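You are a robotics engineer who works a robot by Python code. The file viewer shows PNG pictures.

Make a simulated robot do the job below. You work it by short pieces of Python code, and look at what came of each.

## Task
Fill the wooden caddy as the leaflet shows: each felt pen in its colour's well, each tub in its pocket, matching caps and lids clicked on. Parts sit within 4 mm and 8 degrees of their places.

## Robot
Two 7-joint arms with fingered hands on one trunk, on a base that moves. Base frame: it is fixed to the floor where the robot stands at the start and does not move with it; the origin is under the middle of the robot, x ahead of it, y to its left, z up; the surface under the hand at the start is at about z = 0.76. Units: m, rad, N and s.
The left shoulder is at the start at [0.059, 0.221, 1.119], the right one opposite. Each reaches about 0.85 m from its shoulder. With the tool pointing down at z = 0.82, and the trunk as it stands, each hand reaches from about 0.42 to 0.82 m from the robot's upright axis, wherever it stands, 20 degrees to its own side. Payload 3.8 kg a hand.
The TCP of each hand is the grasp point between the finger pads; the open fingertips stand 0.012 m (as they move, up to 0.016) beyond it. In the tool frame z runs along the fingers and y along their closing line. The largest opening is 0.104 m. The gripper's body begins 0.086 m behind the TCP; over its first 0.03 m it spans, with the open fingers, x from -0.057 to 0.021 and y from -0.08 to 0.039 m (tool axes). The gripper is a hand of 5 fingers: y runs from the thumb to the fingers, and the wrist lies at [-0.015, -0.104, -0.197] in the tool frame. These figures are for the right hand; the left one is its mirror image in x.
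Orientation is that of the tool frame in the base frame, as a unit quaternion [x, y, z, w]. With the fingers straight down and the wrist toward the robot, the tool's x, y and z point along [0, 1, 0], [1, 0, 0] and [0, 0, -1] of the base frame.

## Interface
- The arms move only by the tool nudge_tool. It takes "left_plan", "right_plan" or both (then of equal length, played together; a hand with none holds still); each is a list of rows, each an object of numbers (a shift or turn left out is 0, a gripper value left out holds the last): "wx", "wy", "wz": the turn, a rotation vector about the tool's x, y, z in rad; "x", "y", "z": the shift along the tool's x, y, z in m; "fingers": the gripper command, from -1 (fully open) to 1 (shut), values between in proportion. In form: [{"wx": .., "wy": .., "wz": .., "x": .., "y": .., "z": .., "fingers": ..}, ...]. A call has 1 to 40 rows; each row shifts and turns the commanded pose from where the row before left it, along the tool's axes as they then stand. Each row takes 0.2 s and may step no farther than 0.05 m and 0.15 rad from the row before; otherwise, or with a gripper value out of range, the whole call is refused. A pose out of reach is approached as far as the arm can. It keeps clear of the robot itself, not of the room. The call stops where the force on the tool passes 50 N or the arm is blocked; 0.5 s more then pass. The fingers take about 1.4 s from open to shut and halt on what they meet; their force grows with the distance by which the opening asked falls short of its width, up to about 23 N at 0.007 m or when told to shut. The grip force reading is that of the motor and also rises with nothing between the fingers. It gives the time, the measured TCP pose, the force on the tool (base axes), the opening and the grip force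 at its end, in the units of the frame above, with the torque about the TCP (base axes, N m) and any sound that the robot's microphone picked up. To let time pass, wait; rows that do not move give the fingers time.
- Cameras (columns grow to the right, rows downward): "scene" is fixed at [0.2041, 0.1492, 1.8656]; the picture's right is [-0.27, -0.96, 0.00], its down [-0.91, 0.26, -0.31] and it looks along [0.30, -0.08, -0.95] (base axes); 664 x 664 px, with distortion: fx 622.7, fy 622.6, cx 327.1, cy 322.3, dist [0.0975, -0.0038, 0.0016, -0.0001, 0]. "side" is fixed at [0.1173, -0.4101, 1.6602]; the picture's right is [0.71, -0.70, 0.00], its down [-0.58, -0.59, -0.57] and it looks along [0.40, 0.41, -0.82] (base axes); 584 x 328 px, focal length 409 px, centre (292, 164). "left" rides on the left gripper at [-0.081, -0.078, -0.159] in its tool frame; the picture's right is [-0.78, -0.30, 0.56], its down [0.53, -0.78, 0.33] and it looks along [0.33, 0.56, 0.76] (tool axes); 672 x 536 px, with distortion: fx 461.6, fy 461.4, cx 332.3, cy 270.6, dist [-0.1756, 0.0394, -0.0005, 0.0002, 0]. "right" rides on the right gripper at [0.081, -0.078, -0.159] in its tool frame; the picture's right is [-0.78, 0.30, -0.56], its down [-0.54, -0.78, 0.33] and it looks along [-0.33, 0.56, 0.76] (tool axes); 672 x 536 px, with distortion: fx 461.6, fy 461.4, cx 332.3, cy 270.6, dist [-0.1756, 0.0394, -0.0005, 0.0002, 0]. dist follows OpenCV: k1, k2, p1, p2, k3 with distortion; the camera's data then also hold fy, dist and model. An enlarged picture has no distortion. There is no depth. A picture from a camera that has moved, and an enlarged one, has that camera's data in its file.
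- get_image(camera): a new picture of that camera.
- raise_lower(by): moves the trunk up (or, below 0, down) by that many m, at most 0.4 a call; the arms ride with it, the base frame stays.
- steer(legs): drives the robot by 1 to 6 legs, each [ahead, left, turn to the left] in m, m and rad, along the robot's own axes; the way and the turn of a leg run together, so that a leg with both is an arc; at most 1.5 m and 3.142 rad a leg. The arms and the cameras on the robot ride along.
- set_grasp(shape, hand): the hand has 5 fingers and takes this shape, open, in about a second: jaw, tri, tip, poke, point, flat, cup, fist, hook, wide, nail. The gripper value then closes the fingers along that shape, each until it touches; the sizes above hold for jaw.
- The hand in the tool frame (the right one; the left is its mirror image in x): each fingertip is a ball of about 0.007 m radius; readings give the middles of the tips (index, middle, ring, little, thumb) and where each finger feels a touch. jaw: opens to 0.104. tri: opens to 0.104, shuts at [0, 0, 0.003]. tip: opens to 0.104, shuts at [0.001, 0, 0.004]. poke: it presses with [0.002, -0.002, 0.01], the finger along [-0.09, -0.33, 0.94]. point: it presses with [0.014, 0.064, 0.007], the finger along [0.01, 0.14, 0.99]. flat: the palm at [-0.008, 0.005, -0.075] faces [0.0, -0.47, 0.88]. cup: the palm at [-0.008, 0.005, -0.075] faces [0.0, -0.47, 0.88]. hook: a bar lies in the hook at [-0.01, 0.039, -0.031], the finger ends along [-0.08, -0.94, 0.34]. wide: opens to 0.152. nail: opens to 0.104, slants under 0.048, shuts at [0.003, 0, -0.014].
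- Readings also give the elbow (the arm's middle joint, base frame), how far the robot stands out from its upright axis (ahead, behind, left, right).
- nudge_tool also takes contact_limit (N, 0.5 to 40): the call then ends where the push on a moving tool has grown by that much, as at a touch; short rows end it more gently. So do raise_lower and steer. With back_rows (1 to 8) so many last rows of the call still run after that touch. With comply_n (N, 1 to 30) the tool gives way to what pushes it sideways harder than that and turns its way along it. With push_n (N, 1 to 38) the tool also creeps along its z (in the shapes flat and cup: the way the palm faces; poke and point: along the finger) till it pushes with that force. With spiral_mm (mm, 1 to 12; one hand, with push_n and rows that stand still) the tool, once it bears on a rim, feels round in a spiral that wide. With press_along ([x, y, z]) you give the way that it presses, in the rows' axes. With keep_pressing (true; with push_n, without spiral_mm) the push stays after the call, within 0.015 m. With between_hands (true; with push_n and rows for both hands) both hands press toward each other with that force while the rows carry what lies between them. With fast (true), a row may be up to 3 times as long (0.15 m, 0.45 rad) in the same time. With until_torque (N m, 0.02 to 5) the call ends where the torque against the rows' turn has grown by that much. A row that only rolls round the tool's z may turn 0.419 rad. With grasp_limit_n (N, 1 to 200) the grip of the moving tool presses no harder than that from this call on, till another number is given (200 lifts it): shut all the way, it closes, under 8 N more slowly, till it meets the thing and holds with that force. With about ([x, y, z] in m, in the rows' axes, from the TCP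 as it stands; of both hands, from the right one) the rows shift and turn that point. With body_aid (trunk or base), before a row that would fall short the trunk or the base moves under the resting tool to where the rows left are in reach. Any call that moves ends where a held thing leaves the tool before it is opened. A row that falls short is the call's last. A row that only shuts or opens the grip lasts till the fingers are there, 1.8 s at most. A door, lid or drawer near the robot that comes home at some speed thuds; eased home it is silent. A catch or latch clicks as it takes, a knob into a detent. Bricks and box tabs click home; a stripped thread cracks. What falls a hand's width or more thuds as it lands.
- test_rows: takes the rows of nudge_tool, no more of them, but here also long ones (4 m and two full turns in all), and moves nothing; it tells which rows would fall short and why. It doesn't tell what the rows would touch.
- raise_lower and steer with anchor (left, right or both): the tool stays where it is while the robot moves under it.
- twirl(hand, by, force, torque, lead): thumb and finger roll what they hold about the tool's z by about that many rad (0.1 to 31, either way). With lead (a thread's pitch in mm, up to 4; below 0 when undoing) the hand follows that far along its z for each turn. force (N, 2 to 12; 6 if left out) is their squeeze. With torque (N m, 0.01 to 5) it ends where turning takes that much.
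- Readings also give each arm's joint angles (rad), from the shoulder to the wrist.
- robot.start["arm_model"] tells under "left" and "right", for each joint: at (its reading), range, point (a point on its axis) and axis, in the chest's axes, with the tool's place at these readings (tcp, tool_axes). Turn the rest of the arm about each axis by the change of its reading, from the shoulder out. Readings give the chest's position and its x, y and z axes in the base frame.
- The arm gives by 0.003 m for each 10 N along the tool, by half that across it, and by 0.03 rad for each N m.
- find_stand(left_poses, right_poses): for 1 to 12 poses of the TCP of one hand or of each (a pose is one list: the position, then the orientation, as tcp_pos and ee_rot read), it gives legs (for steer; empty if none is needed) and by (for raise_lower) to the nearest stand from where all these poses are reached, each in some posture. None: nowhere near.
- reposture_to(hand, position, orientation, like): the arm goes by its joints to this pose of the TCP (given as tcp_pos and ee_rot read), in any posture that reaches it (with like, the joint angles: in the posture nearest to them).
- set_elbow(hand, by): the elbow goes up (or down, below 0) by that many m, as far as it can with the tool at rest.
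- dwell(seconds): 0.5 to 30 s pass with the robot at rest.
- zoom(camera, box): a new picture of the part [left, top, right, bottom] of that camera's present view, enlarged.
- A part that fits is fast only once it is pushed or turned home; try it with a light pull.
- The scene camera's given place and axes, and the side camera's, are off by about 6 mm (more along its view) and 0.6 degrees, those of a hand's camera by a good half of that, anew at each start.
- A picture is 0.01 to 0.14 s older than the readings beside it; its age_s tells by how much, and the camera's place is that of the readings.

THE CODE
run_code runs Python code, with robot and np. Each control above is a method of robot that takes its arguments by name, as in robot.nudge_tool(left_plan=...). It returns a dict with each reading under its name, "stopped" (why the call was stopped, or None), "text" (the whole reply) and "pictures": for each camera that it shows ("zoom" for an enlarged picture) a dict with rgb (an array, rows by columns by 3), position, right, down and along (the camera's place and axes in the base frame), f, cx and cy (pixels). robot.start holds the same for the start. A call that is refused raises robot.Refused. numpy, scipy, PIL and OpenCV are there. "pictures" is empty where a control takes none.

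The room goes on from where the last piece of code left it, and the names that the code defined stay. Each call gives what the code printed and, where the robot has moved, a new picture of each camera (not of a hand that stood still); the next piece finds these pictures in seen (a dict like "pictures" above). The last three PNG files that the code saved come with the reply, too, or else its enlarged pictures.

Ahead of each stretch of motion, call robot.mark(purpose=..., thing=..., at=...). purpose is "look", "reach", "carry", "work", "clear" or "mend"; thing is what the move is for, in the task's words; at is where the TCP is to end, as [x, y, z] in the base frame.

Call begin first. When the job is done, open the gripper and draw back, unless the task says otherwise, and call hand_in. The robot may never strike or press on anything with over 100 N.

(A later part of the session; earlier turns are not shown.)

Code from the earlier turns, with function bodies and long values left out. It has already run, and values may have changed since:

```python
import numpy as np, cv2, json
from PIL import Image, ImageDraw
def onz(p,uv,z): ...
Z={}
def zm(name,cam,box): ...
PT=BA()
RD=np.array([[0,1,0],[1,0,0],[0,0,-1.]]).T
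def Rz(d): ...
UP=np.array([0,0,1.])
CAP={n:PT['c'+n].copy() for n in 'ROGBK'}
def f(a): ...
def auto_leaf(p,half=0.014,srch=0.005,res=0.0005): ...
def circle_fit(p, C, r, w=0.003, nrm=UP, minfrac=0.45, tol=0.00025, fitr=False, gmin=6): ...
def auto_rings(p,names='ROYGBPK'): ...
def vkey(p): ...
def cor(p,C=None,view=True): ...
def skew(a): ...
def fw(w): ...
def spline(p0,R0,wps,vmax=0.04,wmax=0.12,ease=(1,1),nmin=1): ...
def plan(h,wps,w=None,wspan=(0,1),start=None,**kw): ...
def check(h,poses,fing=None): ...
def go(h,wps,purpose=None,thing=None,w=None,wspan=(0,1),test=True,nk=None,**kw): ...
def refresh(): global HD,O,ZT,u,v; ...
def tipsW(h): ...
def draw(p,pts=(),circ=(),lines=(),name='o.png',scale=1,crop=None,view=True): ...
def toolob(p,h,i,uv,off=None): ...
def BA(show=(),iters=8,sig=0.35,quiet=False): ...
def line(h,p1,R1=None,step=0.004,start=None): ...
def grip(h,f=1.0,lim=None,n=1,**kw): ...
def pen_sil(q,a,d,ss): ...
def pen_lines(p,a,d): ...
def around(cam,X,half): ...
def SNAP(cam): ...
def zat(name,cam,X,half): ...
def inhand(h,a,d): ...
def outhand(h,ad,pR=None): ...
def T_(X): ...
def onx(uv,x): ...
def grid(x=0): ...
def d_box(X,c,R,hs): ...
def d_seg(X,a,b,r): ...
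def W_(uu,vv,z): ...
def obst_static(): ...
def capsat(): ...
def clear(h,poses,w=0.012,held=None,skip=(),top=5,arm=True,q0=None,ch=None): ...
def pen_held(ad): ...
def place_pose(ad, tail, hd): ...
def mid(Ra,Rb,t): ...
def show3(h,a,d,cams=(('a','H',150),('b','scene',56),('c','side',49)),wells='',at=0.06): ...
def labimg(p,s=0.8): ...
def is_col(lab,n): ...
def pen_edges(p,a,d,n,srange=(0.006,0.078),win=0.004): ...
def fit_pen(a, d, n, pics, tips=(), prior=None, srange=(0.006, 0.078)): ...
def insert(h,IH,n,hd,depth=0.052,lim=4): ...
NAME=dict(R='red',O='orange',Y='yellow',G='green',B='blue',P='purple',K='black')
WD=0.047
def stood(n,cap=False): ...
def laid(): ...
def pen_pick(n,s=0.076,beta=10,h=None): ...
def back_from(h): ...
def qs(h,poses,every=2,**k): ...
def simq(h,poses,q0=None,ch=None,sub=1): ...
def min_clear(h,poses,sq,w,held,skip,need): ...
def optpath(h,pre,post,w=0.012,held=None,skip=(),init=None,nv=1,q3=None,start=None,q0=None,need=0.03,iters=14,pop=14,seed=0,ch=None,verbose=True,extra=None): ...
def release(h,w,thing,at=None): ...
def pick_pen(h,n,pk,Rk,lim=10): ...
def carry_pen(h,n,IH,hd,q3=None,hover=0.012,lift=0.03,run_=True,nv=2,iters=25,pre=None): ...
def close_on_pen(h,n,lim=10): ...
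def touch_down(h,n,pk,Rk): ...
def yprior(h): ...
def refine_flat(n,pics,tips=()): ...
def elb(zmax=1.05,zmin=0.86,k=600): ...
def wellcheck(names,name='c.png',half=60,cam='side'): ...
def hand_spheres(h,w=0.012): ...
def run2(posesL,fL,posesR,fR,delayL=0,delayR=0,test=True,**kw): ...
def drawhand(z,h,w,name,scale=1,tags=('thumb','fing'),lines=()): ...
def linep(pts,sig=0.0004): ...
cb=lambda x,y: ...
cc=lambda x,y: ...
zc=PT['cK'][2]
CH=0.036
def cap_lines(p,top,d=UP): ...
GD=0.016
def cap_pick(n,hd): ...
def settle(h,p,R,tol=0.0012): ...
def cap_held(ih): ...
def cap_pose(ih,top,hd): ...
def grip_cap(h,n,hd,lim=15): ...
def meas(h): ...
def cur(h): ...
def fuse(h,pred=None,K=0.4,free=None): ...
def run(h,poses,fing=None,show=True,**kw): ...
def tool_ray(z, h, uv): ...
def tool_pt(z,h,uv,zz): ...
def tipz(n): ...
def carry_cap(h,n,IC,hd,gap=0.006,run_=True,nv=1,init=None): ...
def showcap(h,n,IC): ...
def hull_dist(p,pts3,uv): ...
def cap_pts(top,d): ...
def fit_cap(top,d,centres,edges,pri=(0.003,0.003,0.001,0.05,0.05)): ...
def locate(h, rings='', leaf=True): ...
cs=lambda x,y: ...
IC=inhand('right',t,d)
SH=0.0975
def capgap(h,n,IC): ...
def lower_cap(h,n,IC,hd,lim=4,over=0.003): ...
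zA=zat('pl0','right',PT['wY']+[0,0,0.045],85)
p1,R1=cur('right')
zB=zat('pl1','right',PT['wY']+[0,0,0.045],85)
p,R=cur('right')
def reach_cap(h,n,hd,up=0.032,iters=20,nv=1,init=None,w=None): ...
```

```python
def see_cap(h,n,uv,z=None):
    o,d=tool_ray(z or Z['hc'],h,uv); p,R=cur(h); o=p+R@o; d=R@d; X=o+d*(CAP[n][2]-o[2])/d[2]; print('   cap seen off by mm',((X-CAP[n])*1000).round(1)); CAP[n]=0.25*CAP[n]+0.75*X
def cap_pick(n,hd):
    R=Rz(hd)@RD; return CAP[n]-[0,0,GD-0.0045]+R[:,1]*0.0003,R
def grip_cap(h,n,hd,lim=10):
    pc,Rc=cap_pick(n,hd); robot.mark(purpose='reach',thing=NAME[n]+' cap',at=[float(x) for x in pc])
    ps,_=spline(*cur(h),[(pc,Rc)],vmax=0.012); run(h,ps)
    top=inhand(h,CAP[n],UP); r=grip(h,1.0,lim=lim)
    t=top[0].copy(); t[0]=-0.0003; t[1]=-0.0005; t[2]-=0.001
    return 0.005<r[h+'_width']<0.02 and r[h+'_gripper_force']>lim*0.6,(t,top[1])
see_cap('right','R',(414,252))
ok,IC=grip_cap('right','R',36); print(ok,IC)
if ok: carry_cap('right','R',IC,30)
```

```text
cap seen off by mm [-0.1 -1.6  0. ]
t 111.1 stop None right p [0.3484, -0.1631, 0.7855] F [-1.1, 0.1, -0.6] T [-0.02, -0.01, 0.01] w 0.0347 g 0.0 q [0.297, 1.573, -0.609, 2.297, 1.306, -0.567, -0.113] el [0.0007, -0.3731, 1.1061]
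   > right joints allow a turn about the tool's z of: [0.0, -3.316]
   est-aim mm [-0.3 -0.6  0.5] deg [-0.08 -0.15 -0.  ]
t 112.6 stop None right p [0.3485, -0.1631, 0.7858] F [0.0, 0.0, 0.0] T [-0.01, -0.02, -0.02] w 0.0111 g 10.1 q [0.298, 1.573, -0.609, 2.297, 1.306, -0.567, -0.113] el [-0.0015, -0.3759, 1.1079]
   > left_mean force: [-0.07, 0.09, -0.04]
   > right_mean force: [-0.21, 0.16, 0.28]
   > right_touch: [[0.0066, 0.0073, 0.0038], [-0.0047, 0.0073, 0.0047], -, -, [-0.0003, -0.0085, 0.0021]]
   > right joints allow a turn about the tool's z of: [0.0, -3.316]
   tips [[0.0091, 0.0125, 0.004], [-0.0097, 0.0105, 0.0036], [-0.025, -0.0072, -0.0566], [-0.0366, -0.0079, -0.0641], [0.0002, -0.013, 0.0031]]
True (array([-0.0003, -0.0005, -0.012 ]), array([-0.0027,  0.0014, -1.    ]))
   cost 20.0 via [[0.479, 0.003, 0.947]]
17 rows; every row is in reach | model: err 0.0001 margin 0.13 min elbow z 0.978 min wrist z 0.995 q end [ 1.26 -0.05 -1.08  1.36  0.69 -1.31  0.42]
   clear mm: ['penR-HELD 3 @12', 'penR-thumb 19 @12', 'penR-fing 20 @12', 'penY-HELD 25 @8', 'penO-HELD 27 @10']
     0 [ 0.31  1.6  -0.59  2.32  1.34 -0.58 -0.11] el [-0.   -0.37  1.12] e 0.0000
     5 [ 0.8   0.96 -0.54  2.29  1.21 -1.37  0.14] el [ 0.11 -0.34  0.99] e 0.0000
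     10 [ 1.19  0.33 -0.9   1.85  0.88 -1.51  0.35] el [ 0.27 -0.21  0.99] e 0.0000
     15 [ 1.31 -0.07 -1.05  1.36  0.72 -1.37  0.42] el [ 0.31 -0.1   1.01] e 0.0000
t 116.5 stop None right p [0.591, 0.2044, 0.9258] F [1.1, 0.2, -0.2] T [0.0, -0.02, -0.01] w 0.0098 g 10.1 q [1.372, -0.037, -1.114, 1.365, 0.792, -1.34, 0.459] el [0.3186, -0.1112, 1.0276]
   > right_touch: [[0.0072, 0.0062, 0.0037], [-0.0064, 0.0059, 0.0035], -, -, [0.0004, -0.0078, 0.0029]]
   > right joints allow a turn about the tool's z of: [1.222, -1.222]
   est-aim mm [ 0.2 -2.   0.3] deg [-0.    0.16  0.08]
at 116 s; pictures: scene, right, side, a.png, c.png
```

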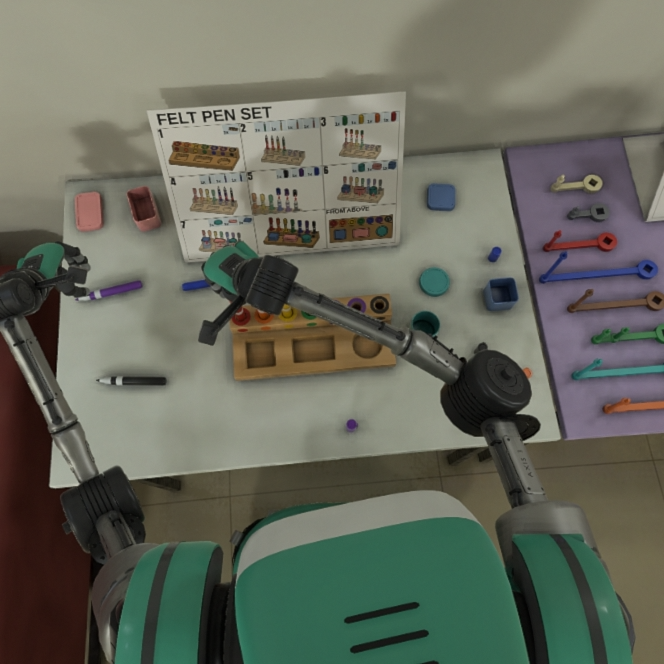

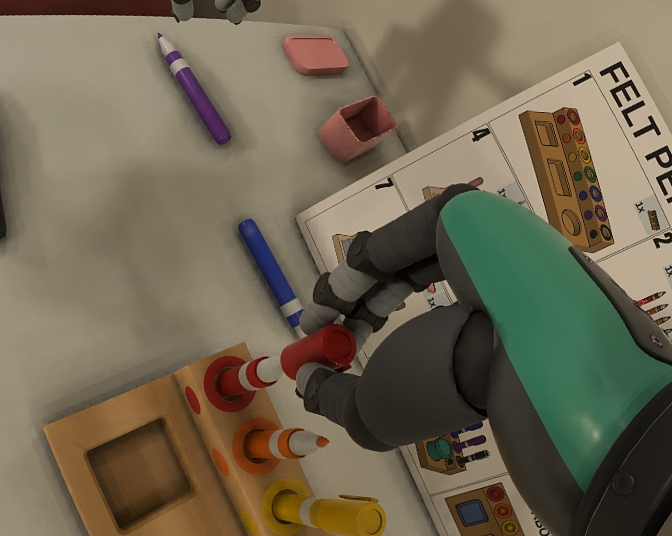

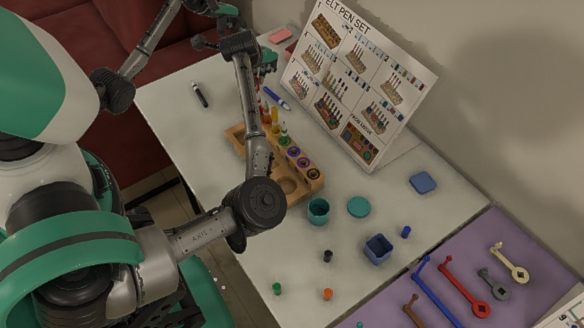

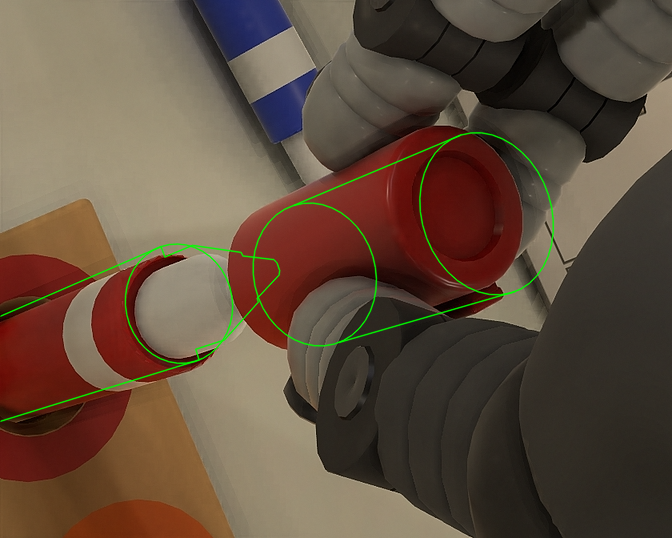

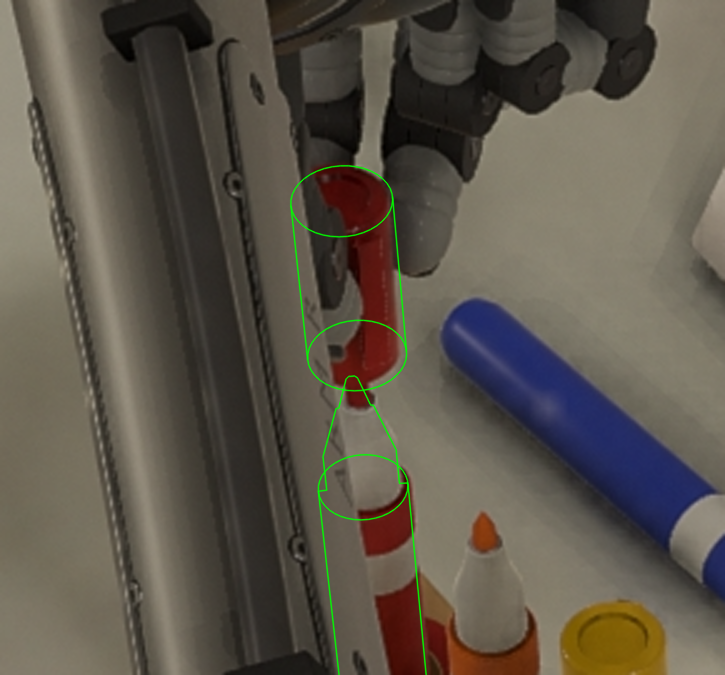

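```python
def fit_and_press(h,n,IC,hd,centre,hedges,sedges=(),scentre=None,rings='RYOGBPK',lim=6,press=True):
    locate(h,rings); t,d=outhand(h,IC)
    cen=[(Z['hc'],np.array(centre))]+([(Z['dc'],cs(*scentre))] if scentre else [])
    t,d=fit_cap(t,d,cen,[(Z['hc'],hedges)]+([(Z['dc'],[cs(*e) for e in sedges])] if sedges else []),pri=(0.003,0.003,0.0008,0.04,0.04))
    print('   bottom-tip mm',((t-d*CH-tipz(n))*1000).round(1),'axis',d); IC=inhand(h,t,d); print('   in hand',IC)
    z=Z['hc']; draw(z,lines=cap_lines(z,t,d)+pen_lines(z,PT['w'+n]-[0,0,WD],UP),name='b.png')
    if press: r=lower_cap(h,n,IC,hd,lim=lim,over=0.005); showcap(h,n,IC)
    return IC
IC=fit_and_press('right','R',IC,30,(457,206),[(228,275),(250,215),(300,187),(400,138),(440,126),(522,210),(262,340)],[(358,388)],(343,203))
```

```text
left [ 2.3 -1.3 -6.4] [ 0.11 -0.15  0.26] +- [0.5 0.5 0.6]
right [ 1.6 -0.9 -2.8] [-0.39 -0.46  0.22] +- [0.5 0.6 0.7]
n 339 median mm 0.1 bad [('tG', 'side', 1.8), ('lB', 'right', 1.6), ('tP', 'scene', 1.3), ('tY', 'left', 1.4), ('lT', 'right', 1.6), ('L32', 'right', 1.8)] tool []
view corr max mm 0.8
table z 0.7605 well top 0.8174 HD -9.5
   located with 7 leaf pts ['R', 'Y', 'O'] rings; TCP-reading mm [1.3 0.2 0.1]
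   cap fit res [ 1.9 -0.7 -2.1 -1.6 -0.4 -0.7  0.4  1.5  0.6  0.5  1.8 -2.1]
   bottom-tip mm [ 0.1 -0.3  4.5] axis [0.0329 0.0062 0.9994]
   in hand (array([ 0.0016,  0.0002, -0.01  ]), array([-0.0133,  0.03  , -0.9995]))
t 119.9 stop stopped in row 13 (right hand): the force on the tool changed by as much as was asked; the commanded pose now lies on the row's line, as far along as the tool got right p [0.5906, 0.2068, 0.8921] F [0.2, -0.3, 2.4] T [0.0, -0.01, 0.0] w 0.0103 g 9.3 q [1.318, -0.003, -1.171, 1.401, 0.731, -1.26, 0.494] el [0.3076, -0.117, 1.0075]
   > right_touch: [[0.0061, 0.0065, 0.0041], [-0.0061, 0.006, 0.0052], -, -, [-0.0015, -0.0083, 0.0027]]
   > right joints allow a turn about the tool's z of: [1.222, -1.222]
   > heard: snap
   > stopped in row 13 (right hand): the force on the tool changed by as much as was asked; the commanded pose now lies on the row's line, as far along as the tool got
   est-aim mm [-0.3  1.   3.2] deg [-0.03 -0.1   0.  ]
   cap bottom rel. shoulder mm [-0.3  1.  -1.8]
at 120 s; pictures: scene, right, side, b.png, a.png, c.png
```

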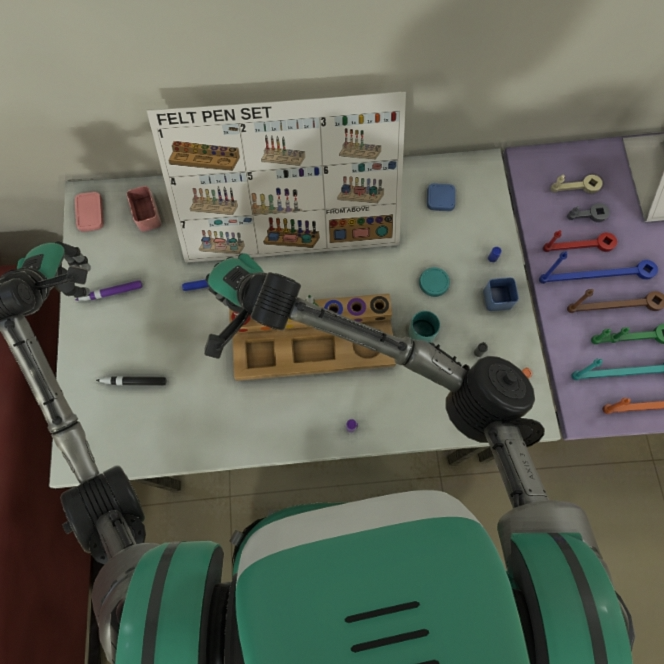

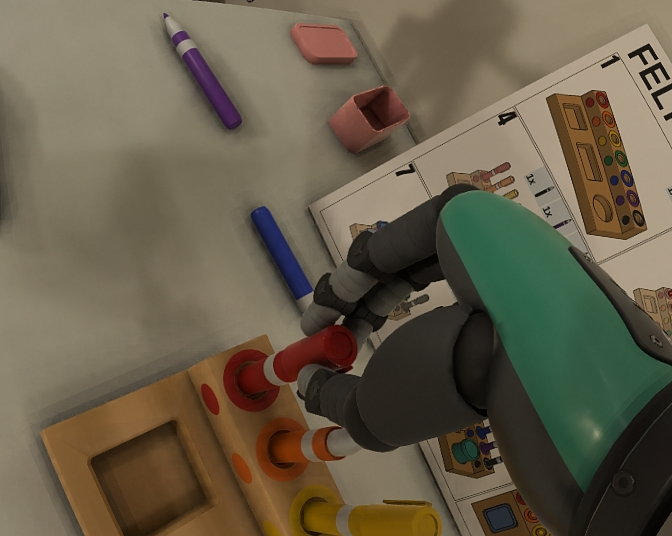

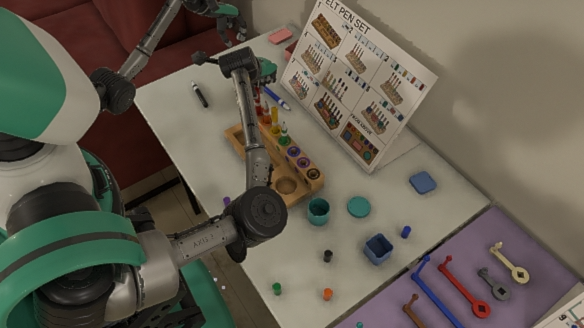

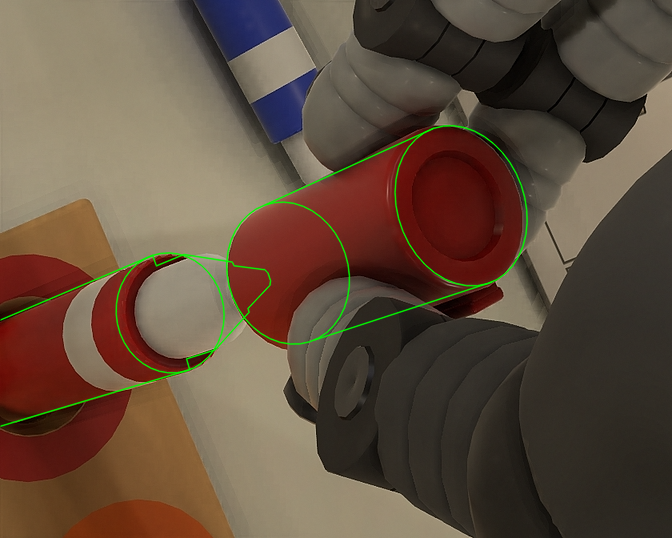

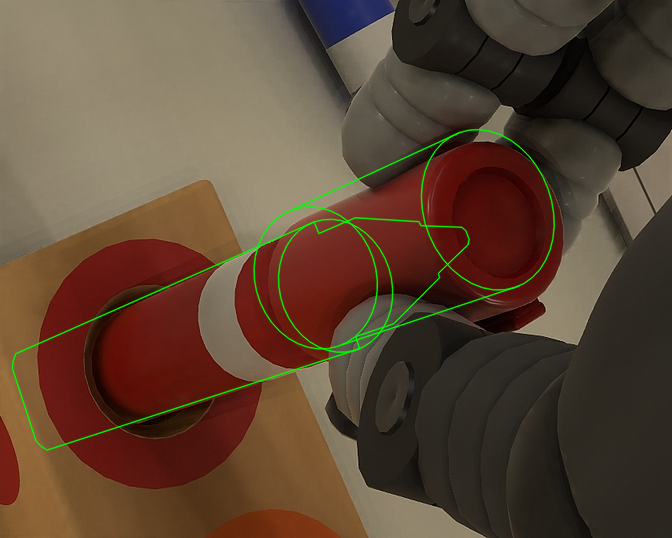

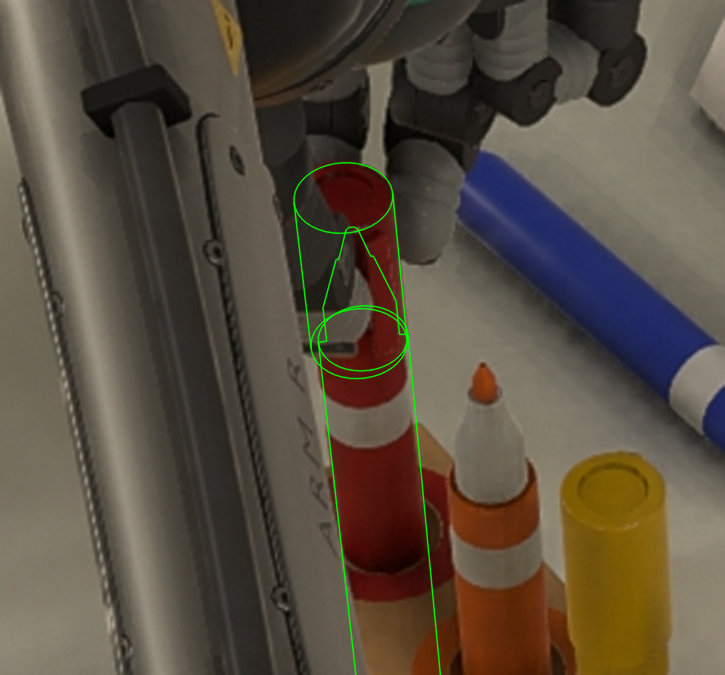

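```python
release('right',0.032,'red cap'); stood('R',True)
wps=reach_cap('right','O',60); wellcheck('ROY')
```

```text
opened 0.0328 None None
   cost 24.9 via [[0.512, 0.007, 0.956]]
19 rows; every row is in reach | model: err 0.0000 margin 0.39 min elbow z 1.006 min wrist z 0.982 q end [ 0.44  1.46 -0.59  1.86  1.99 -0.96 -1.19]
   clear mm: ['capO-thumb 14 @16', 'capO-fing 17 @16', 'penR-fing 18 @0', 'penR-thumb 22 @0', 'penY-fing 31 @2']
     0 [ 1.34 -0.01 -1.15  1.4   0.75 -1.28  0.49] el [ 0.31 -0.12  1.01] e 0.0000
     5 [ 1.27  0.47 -0.94  1.84  1.09 -1.38  0.19] el [ 0.26 -0.25  1.01] e 0.0000
     10 [ 0.98  1.04 -0.64  2.05  1.56 -1.31 -0.33] el [ 0.12 -0.35  1.02] e 0.0000
     15 [ 0.5   1.57 -0.52  1.93  2.08 -1.03 -1.12] el [ 0.   -0.38  1.11] e 0.0000
     17 [ 0.47  1.52 -0.56  1.9   2.04 -0.99 -1.15] el [ 0.01 -0.38  1.09] e 0.0000
t 125.7 stop None right p [0.3626, -0.262, 0.818] F [1.3, 0.8, 0.2] T [0.0, -0.02, -0.02] w 0.0329 g 0.0 q [0.454, 1.531, -0.553, 1.901, 2.051, -0.991, -1.162] el [0.0052, -0.3754, 1.0978]
   > right joints allow a turn about the tool's z of: [0.524, -2.443]
   est-aim mm [-3.  -0.1  0.4] deg [ 0.07  0.27 -0.01]
at 126 s; pictures: scene, right, side, a.png, c.png
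```

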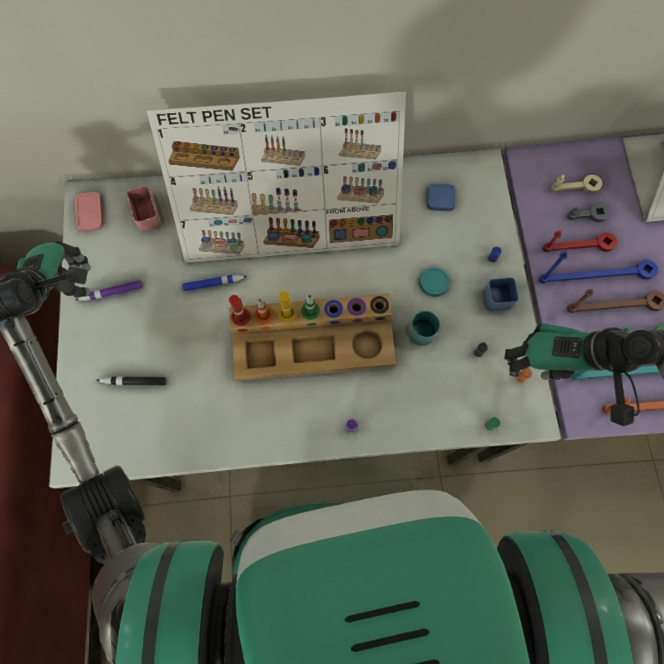

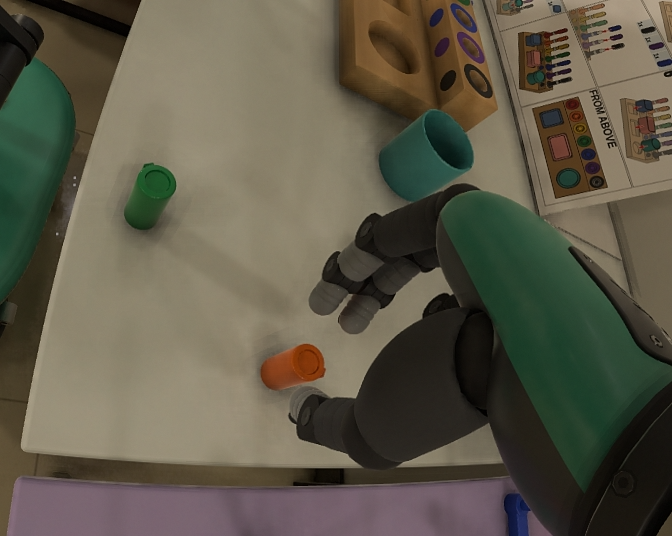

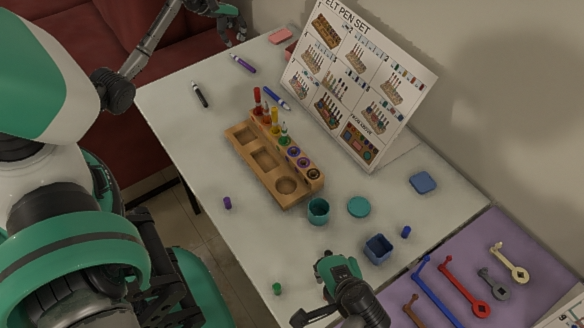

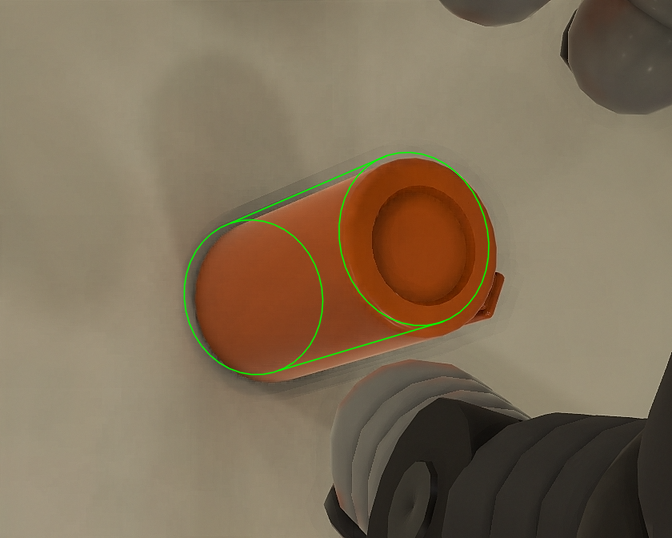

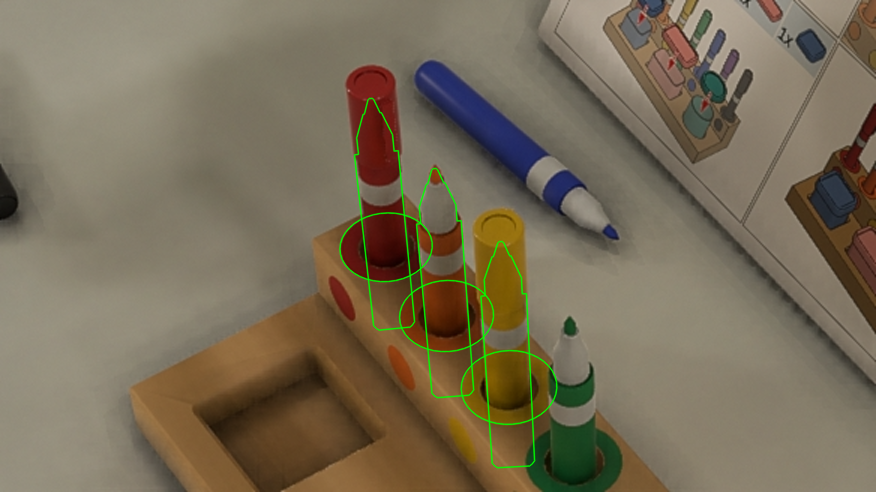

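```python
V9=dict(seen['right'],cam='right'); zm('R9_teal','right',[330,0,520,210])
see_cap('right','O',(422,244),Z['hc'])
ok,IC=grip_cap('right','O',60); print(ok,IC)
if ok: carry_cap('right','O',IC,22)
```

```text
cap seen off by mm [ 1.4 -0.7  0. ]
t 127.1 stop None right p [0.3673, -0.2612, 0.7825] F [-0.2, 0.9, -0.7] T [0.0, -0.04, 0.03] w 0.0329 g 0.1 q [0.433, 1.45, -0.581, 1.852, 1.981, -0.963, -1.189] el [0.0119, -0.3729, 1.077]
   > right joints allow a turn about the tool's z of: [0.524, -2.443]
   est-aim mm [-0.   0.6 -0.9] deg [ 0.04 -0.07 -0.01]
t 128.6 stop None right p [0.3659, -0.2617, 0.784] F [-0.3, -0.6, 0.4] T [-0.01, 0.03, 0.02] w 0.0099 g 4.6 q [0.433, 1.45, -0.579, 1.854, 1.983, -0.963, -1.189] el [0.0119, -0.3729, 1.077]
   > left_mean force: [0.1, 0.13, 0.06]
   > right_mean force: [-0.03, 0.21, -0.04]
   > right_touch: [[0.005, 0.0046, 0.0036], [-0.0052, 0.0059, 0.0039], -, -, [-0.0001, -0.0105, 0.0034]]
   > right joints allow a turn about the tool's z of: [0.524, -2.443]
   tips [[0.0096, 0.0099, 0.0041], [-0.009, 0.0111, 0.0044], [-0.0257, -0.007, -0.0559], [-0.0372, -0.008, -0.0619], [0.0004, -0.0169, 0.0029]]
False (array([-0.0003, -0.0005, -0.0134]), array([-0.0007,  0.0012, -1.    ]))
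at 129 s; pictures: scene, right, side, 266_zoom.png
```

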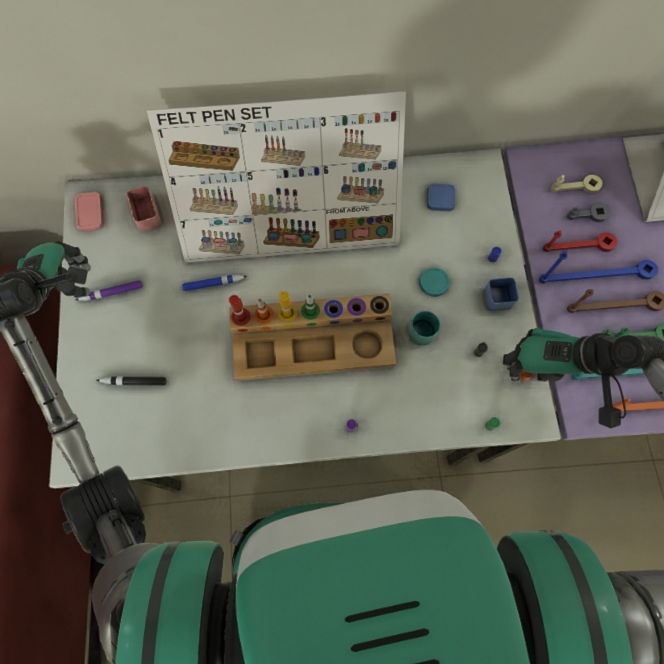

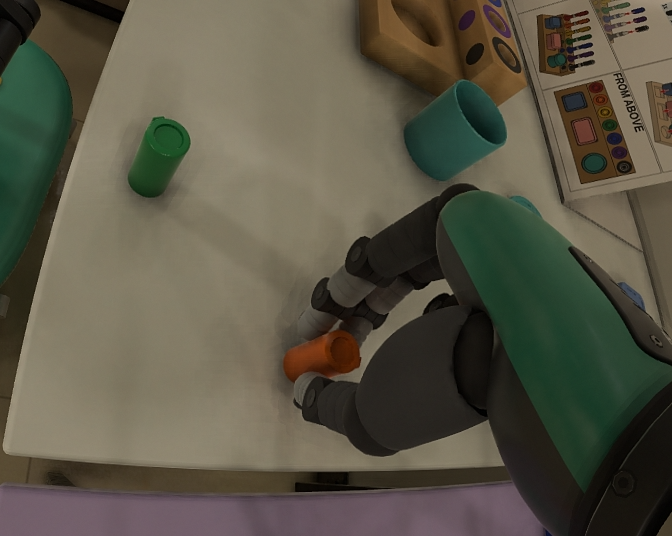

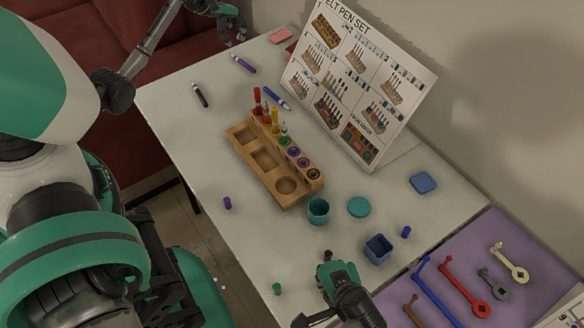

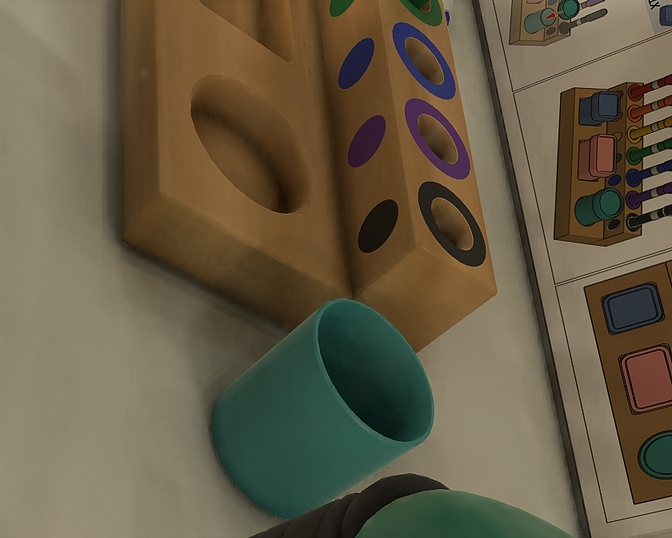

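```python
carry_cap('right','O',IC,22)
```

```text
cost 24.3 via [[0.487, -0.003, 0.956]]
18 rows; every row is in reach | model: err 0.0000 margin 0.44 min elbow z 1.000 min wrist z 0.994 q end [ 1.29  0.09 -1.15  1.5   0.7  -1.35  0.62]
   clear mm: ['penO-HELD 3 @13', 'penR-fing 17 @13', 'penO-thumb 18 @13', 'penO-fing 19 @13', 'penY-HELD 22 @11']
     0 [ 0.44  1.48 -0.57  1.87  2.   -0.98 -1.17] el [ 0.01 -0.37  1.08] e 0.0000
     5 [ 0.8   1.19 -0.51  2.07  1.7  -1.28 -0.53] el [ 0.07 -0.36  1.03] e 0.0000
     10 [ 1.19  0.6  -0.84  1.95  1.23 -1.42  0.06] el [ 0.23 -0.28  1.  ] e 0.0000
     15 [ 1.36  0.07 -1.1   1.51  0.75 -1.42  0.61] el [ 0.31 -0.14  1.02] e 0.0000
     16 [ 1.35  0.07 -1.11  1.51  0.74 -1.41  0.61] el [ 0.31 -0.14  1.02] e 0.0000
t 132.5 stop None right p [0.5833, 0.1653, 0.9221] F [0.3, -0.2, -0.5] T [0.03, -0.01, 0.0] w 0.0093 g 7.1 q [1.342, 0.075, -1.115, 1.511, 0.731, -1.403, 0.606] el [0.3098, -0.1398, 1.0171]
   > right_touch: [[0.0067, 0.0064, 0.0041], [-0.0061, 0.0065, 0.0044], -, -, [0.0002, -0.0093, 0.0035]]
   > right joints allow a turn about the tool's z of: [1.396, -1.571]
   est-aim mm [-0.4 -0.  -1.5] deg [-0.02 -0.14  0.01]
at 132 s; pictures: scene, right, side, a.png, c.png
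```

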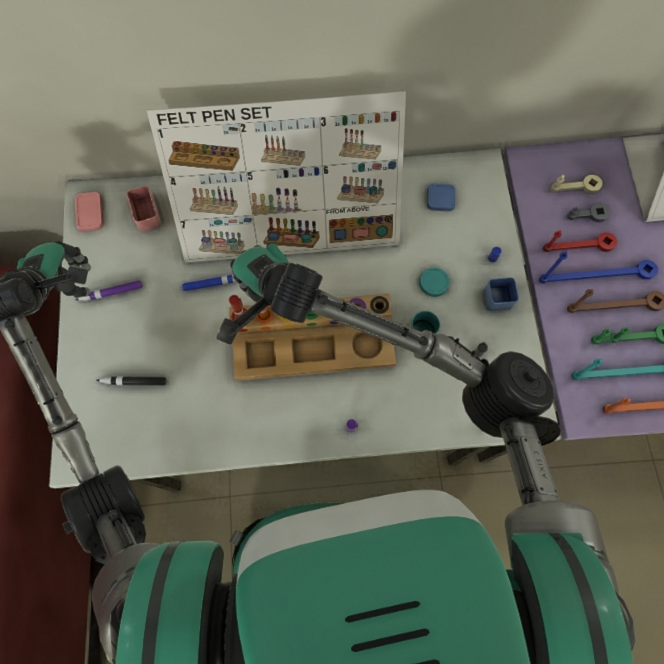

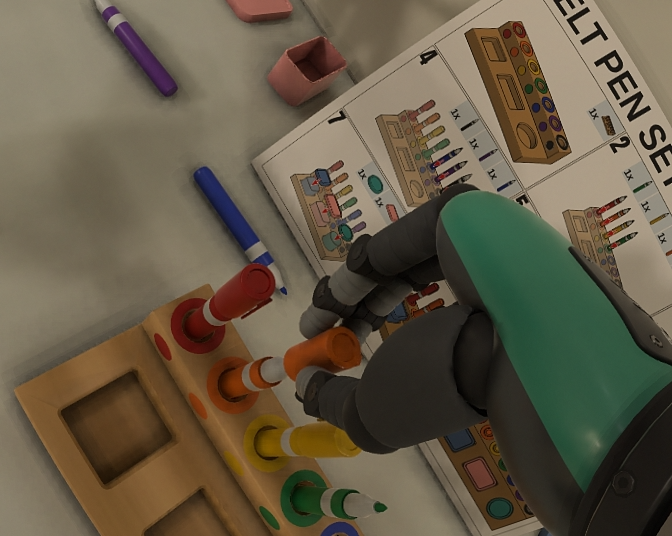

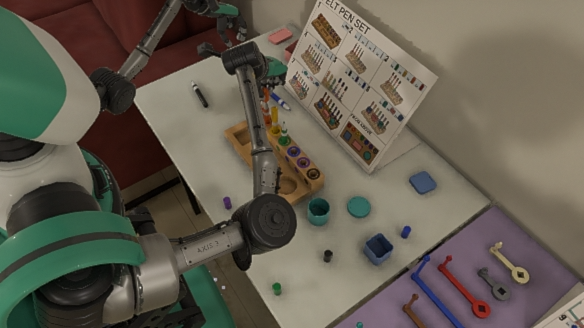

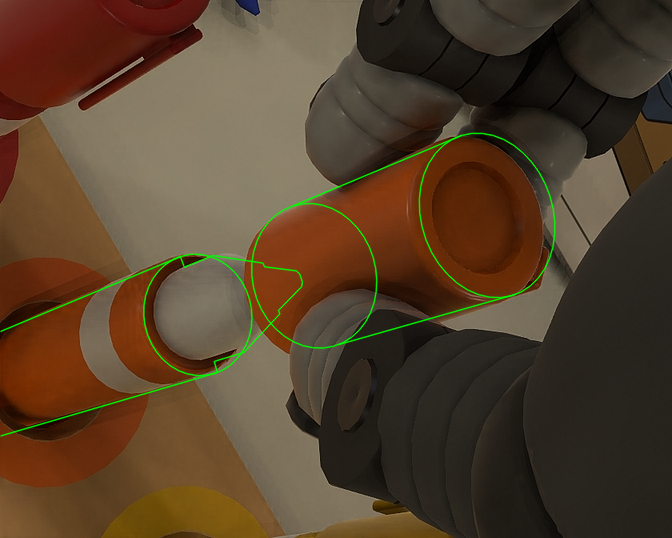

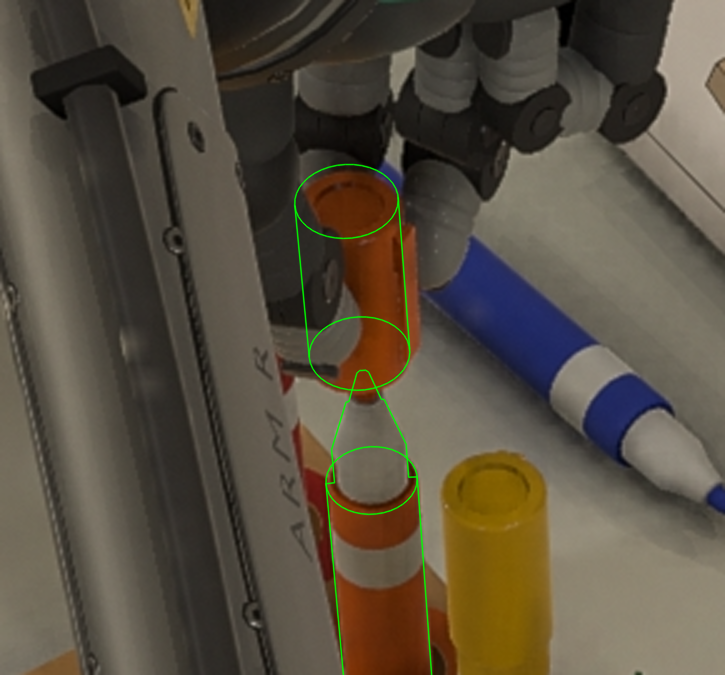

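```python
IC=fit_and_press('right','O',IC,22,(476,216),[(245,280),(270,219),(330,189),(400,157),(465,135),(543,220),(275,345)],[(362,394)],(349,207))
```

```text
left [ 2.3 -1.3 -6.5] [ 0.11 -0.15  0.25] +- [0.5 0.5 0.6]
right [ 1.7 -0.9 -2.8] [-0.39 -0.46  0.22] +- [0.5 0.6 0.6]
n 351 median mm 0.1 bad [('tG', 'side', 1.8), ('lB', 'right', 1.6), ('tP', 'scene', 1.3), ('tY', 'left', 1.4), ('lT', 'right', 1.7), ('L32', 'right', 1.8)] tool []
view corr max mm 0.9
table z 0.7605 well top 0.8174 HD -9.49
   located with 8 leaf pts ['R', 'Y', 'O', 'G'] rings; TCP-reading mm [ 0.4 -0.2  0.5]
   cap fit res [ 1.3 -0.4 -0.6 -1.2 -0.6 -0.2  0.5  0.8  0.7  1.3  1.3 -0.7]
   bottom-tip mm [-0.6 -0.3  3.4] axis [0.0125 0.0079 0.9999]
   in hand (array([-0.0001, -0.0005, -0.0122]), array([ 0.0002,  0.0192, -0.9998]))
t 135.6 stop None right p [0.5854, 0.166, 0.8884] F [0.3, 1.5, 5.2] T [0.04, 0.01, 0.01] w 0.0107 g 9.7 q [1.283, 0.091, -1.147, 1.513, 0.681, -1.337, 0.613] el [0.298, -0.1431, 0.996]
   > right_touch: [[0.0067, 0.0061, 0.0034], [-0.0078, 0.0062, 0.0035], -, -, [-0.0002, -0.0089, 0.0037]]
   > right joints allow a turn about the tool's z of: [1.396, -1.571]
   > heard: snap
   est-aim mm [0.6 0.4 0.8] deg [-0.09  0.08  0.01]
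   cap bottom rel. shoulder mm [ 0.6  0.3 -4.2]
at 136 s; pictures: scene, right, side, b.png, a.png, c.png
```

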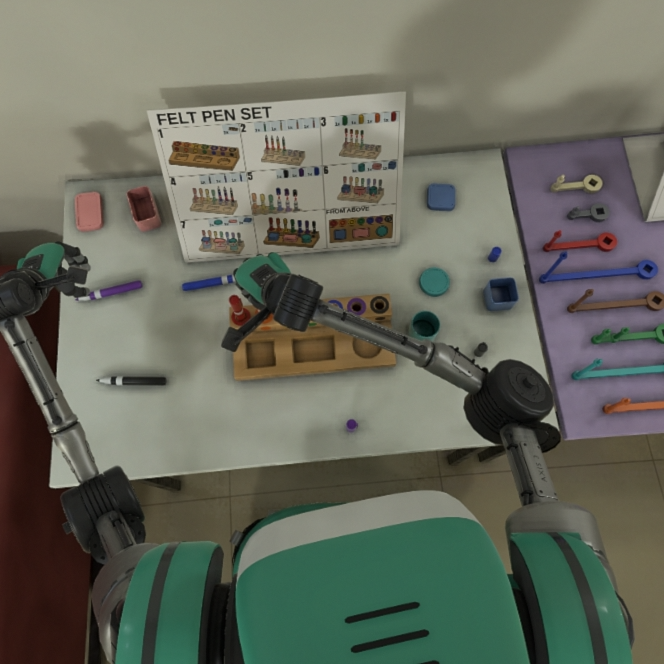

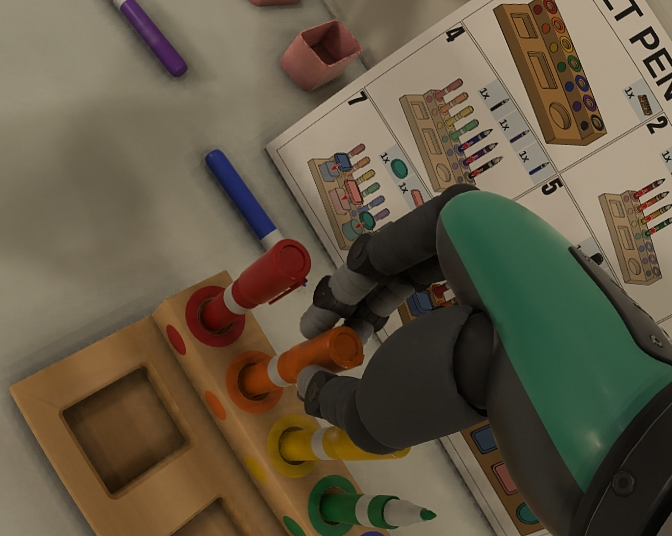

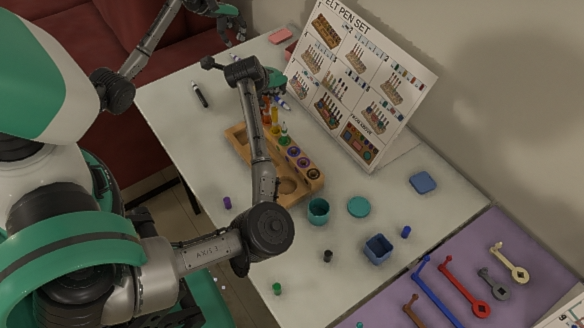

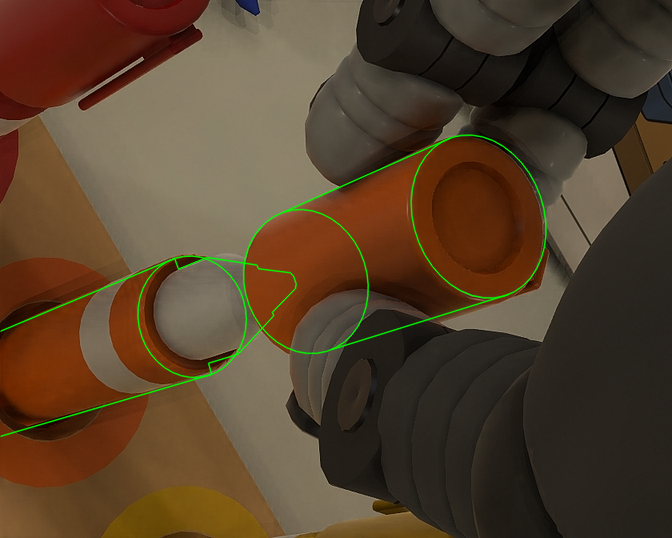

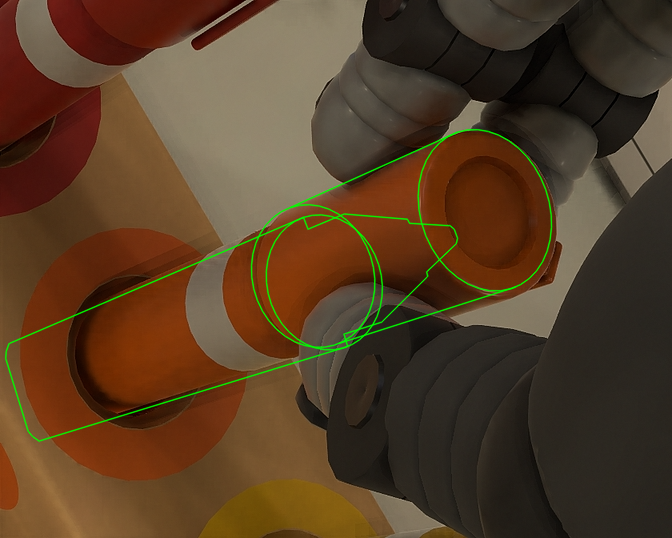

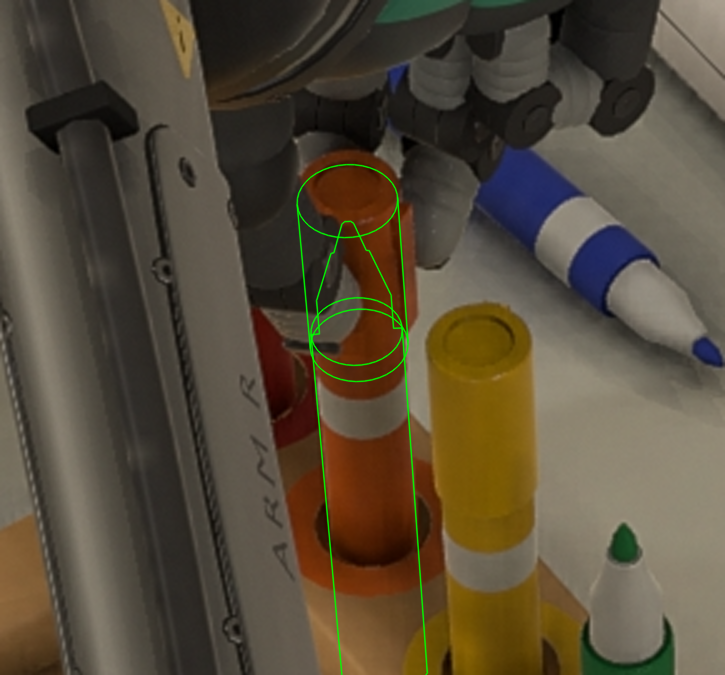

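```python
c0=onz(cor(V9),(158,182),zc); c1=onz(cor(V9),(148.5,165.5),zc-0.002); dd=c1-c0; clipG=np.degrees(np.arctan2(dd[1],dd[0])); print(c0,CAP['G'],clipG)
hdG=clipG if clipG<112 else clipG-72
print(hdG)
release('right',0.032,'orange cap'); stood('O',True)
wps=reach_cap('right','G',hdG,iters=25); wellcheck('ROY')
```

```text
[ 0.299  -0.1798  0.796 ] [ 0.2975 -0.1782  0.796 ] 113.71607161551202
41.71607161551202
   opened 0.0324 None None
   cost 40.3 via [[0.529, -0.069, 0.947]]
18 rows; every row is in reach | model: err 0.0001 margin 0.06 min elbow z 1.002 min wrist z 0.982 q end [ 0.55  1.8  -0.97  2.37  1.62 -0.4  -0.49]
   clear mm: ['capG-thumb 14 @15', 'penO-fing 15 @0', 'capG-fing 17 @15', 'penO-thumb 18 @0', 'penY-thumb 19 @0']
     0 [ 1.3   0.09 -1.13  1.52  0.69 -1.36  0.61] el [ 0.3  -0.14  1.  ] e 0.0000
     5 [ 1.28  0.54 -0.97  1.86  0.93 -1.42  0.3 ] el [ 0.25 -0.26  1.01] e 0.0000
     10 [ 0.95  1.24 -0.69  2.25  1.37 -1.16 -0.02] el [ 0.07 -0.37  1.05] e 0.0000
     15 [ 0.64  1.89 -0.94  2.43  1.79 -0.46 -0.55] el [-0.04 -0.36  1.19] e 0.0000
     16 [ 0.62  1.87 -0.95  2.42  1.75 -0.45 -0.54] el [-0.03 -0.36  1.18] e 0.0000
t 141.9 stop None right p [0.2968, -0.1797, 0.8174] F [0.1, -0.7, 0.4] T [0.01, -0.04, 0.03] w 0.0326 g 0.1 q [0.691, 1.859, -1.014, 2.416, 1.733, -0.468, -0.534] el [-0.0401, -0.3607, 1.1791]
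   > right joints allow a turn about the tool's z of: [0.0, -3.316]
   est-aim mm [-0.8 -1.3 -0.1] deg [-0.05  0.12 -0.1 ]
at 142 s; pictures: scene, right, side, a.png, c.png
```

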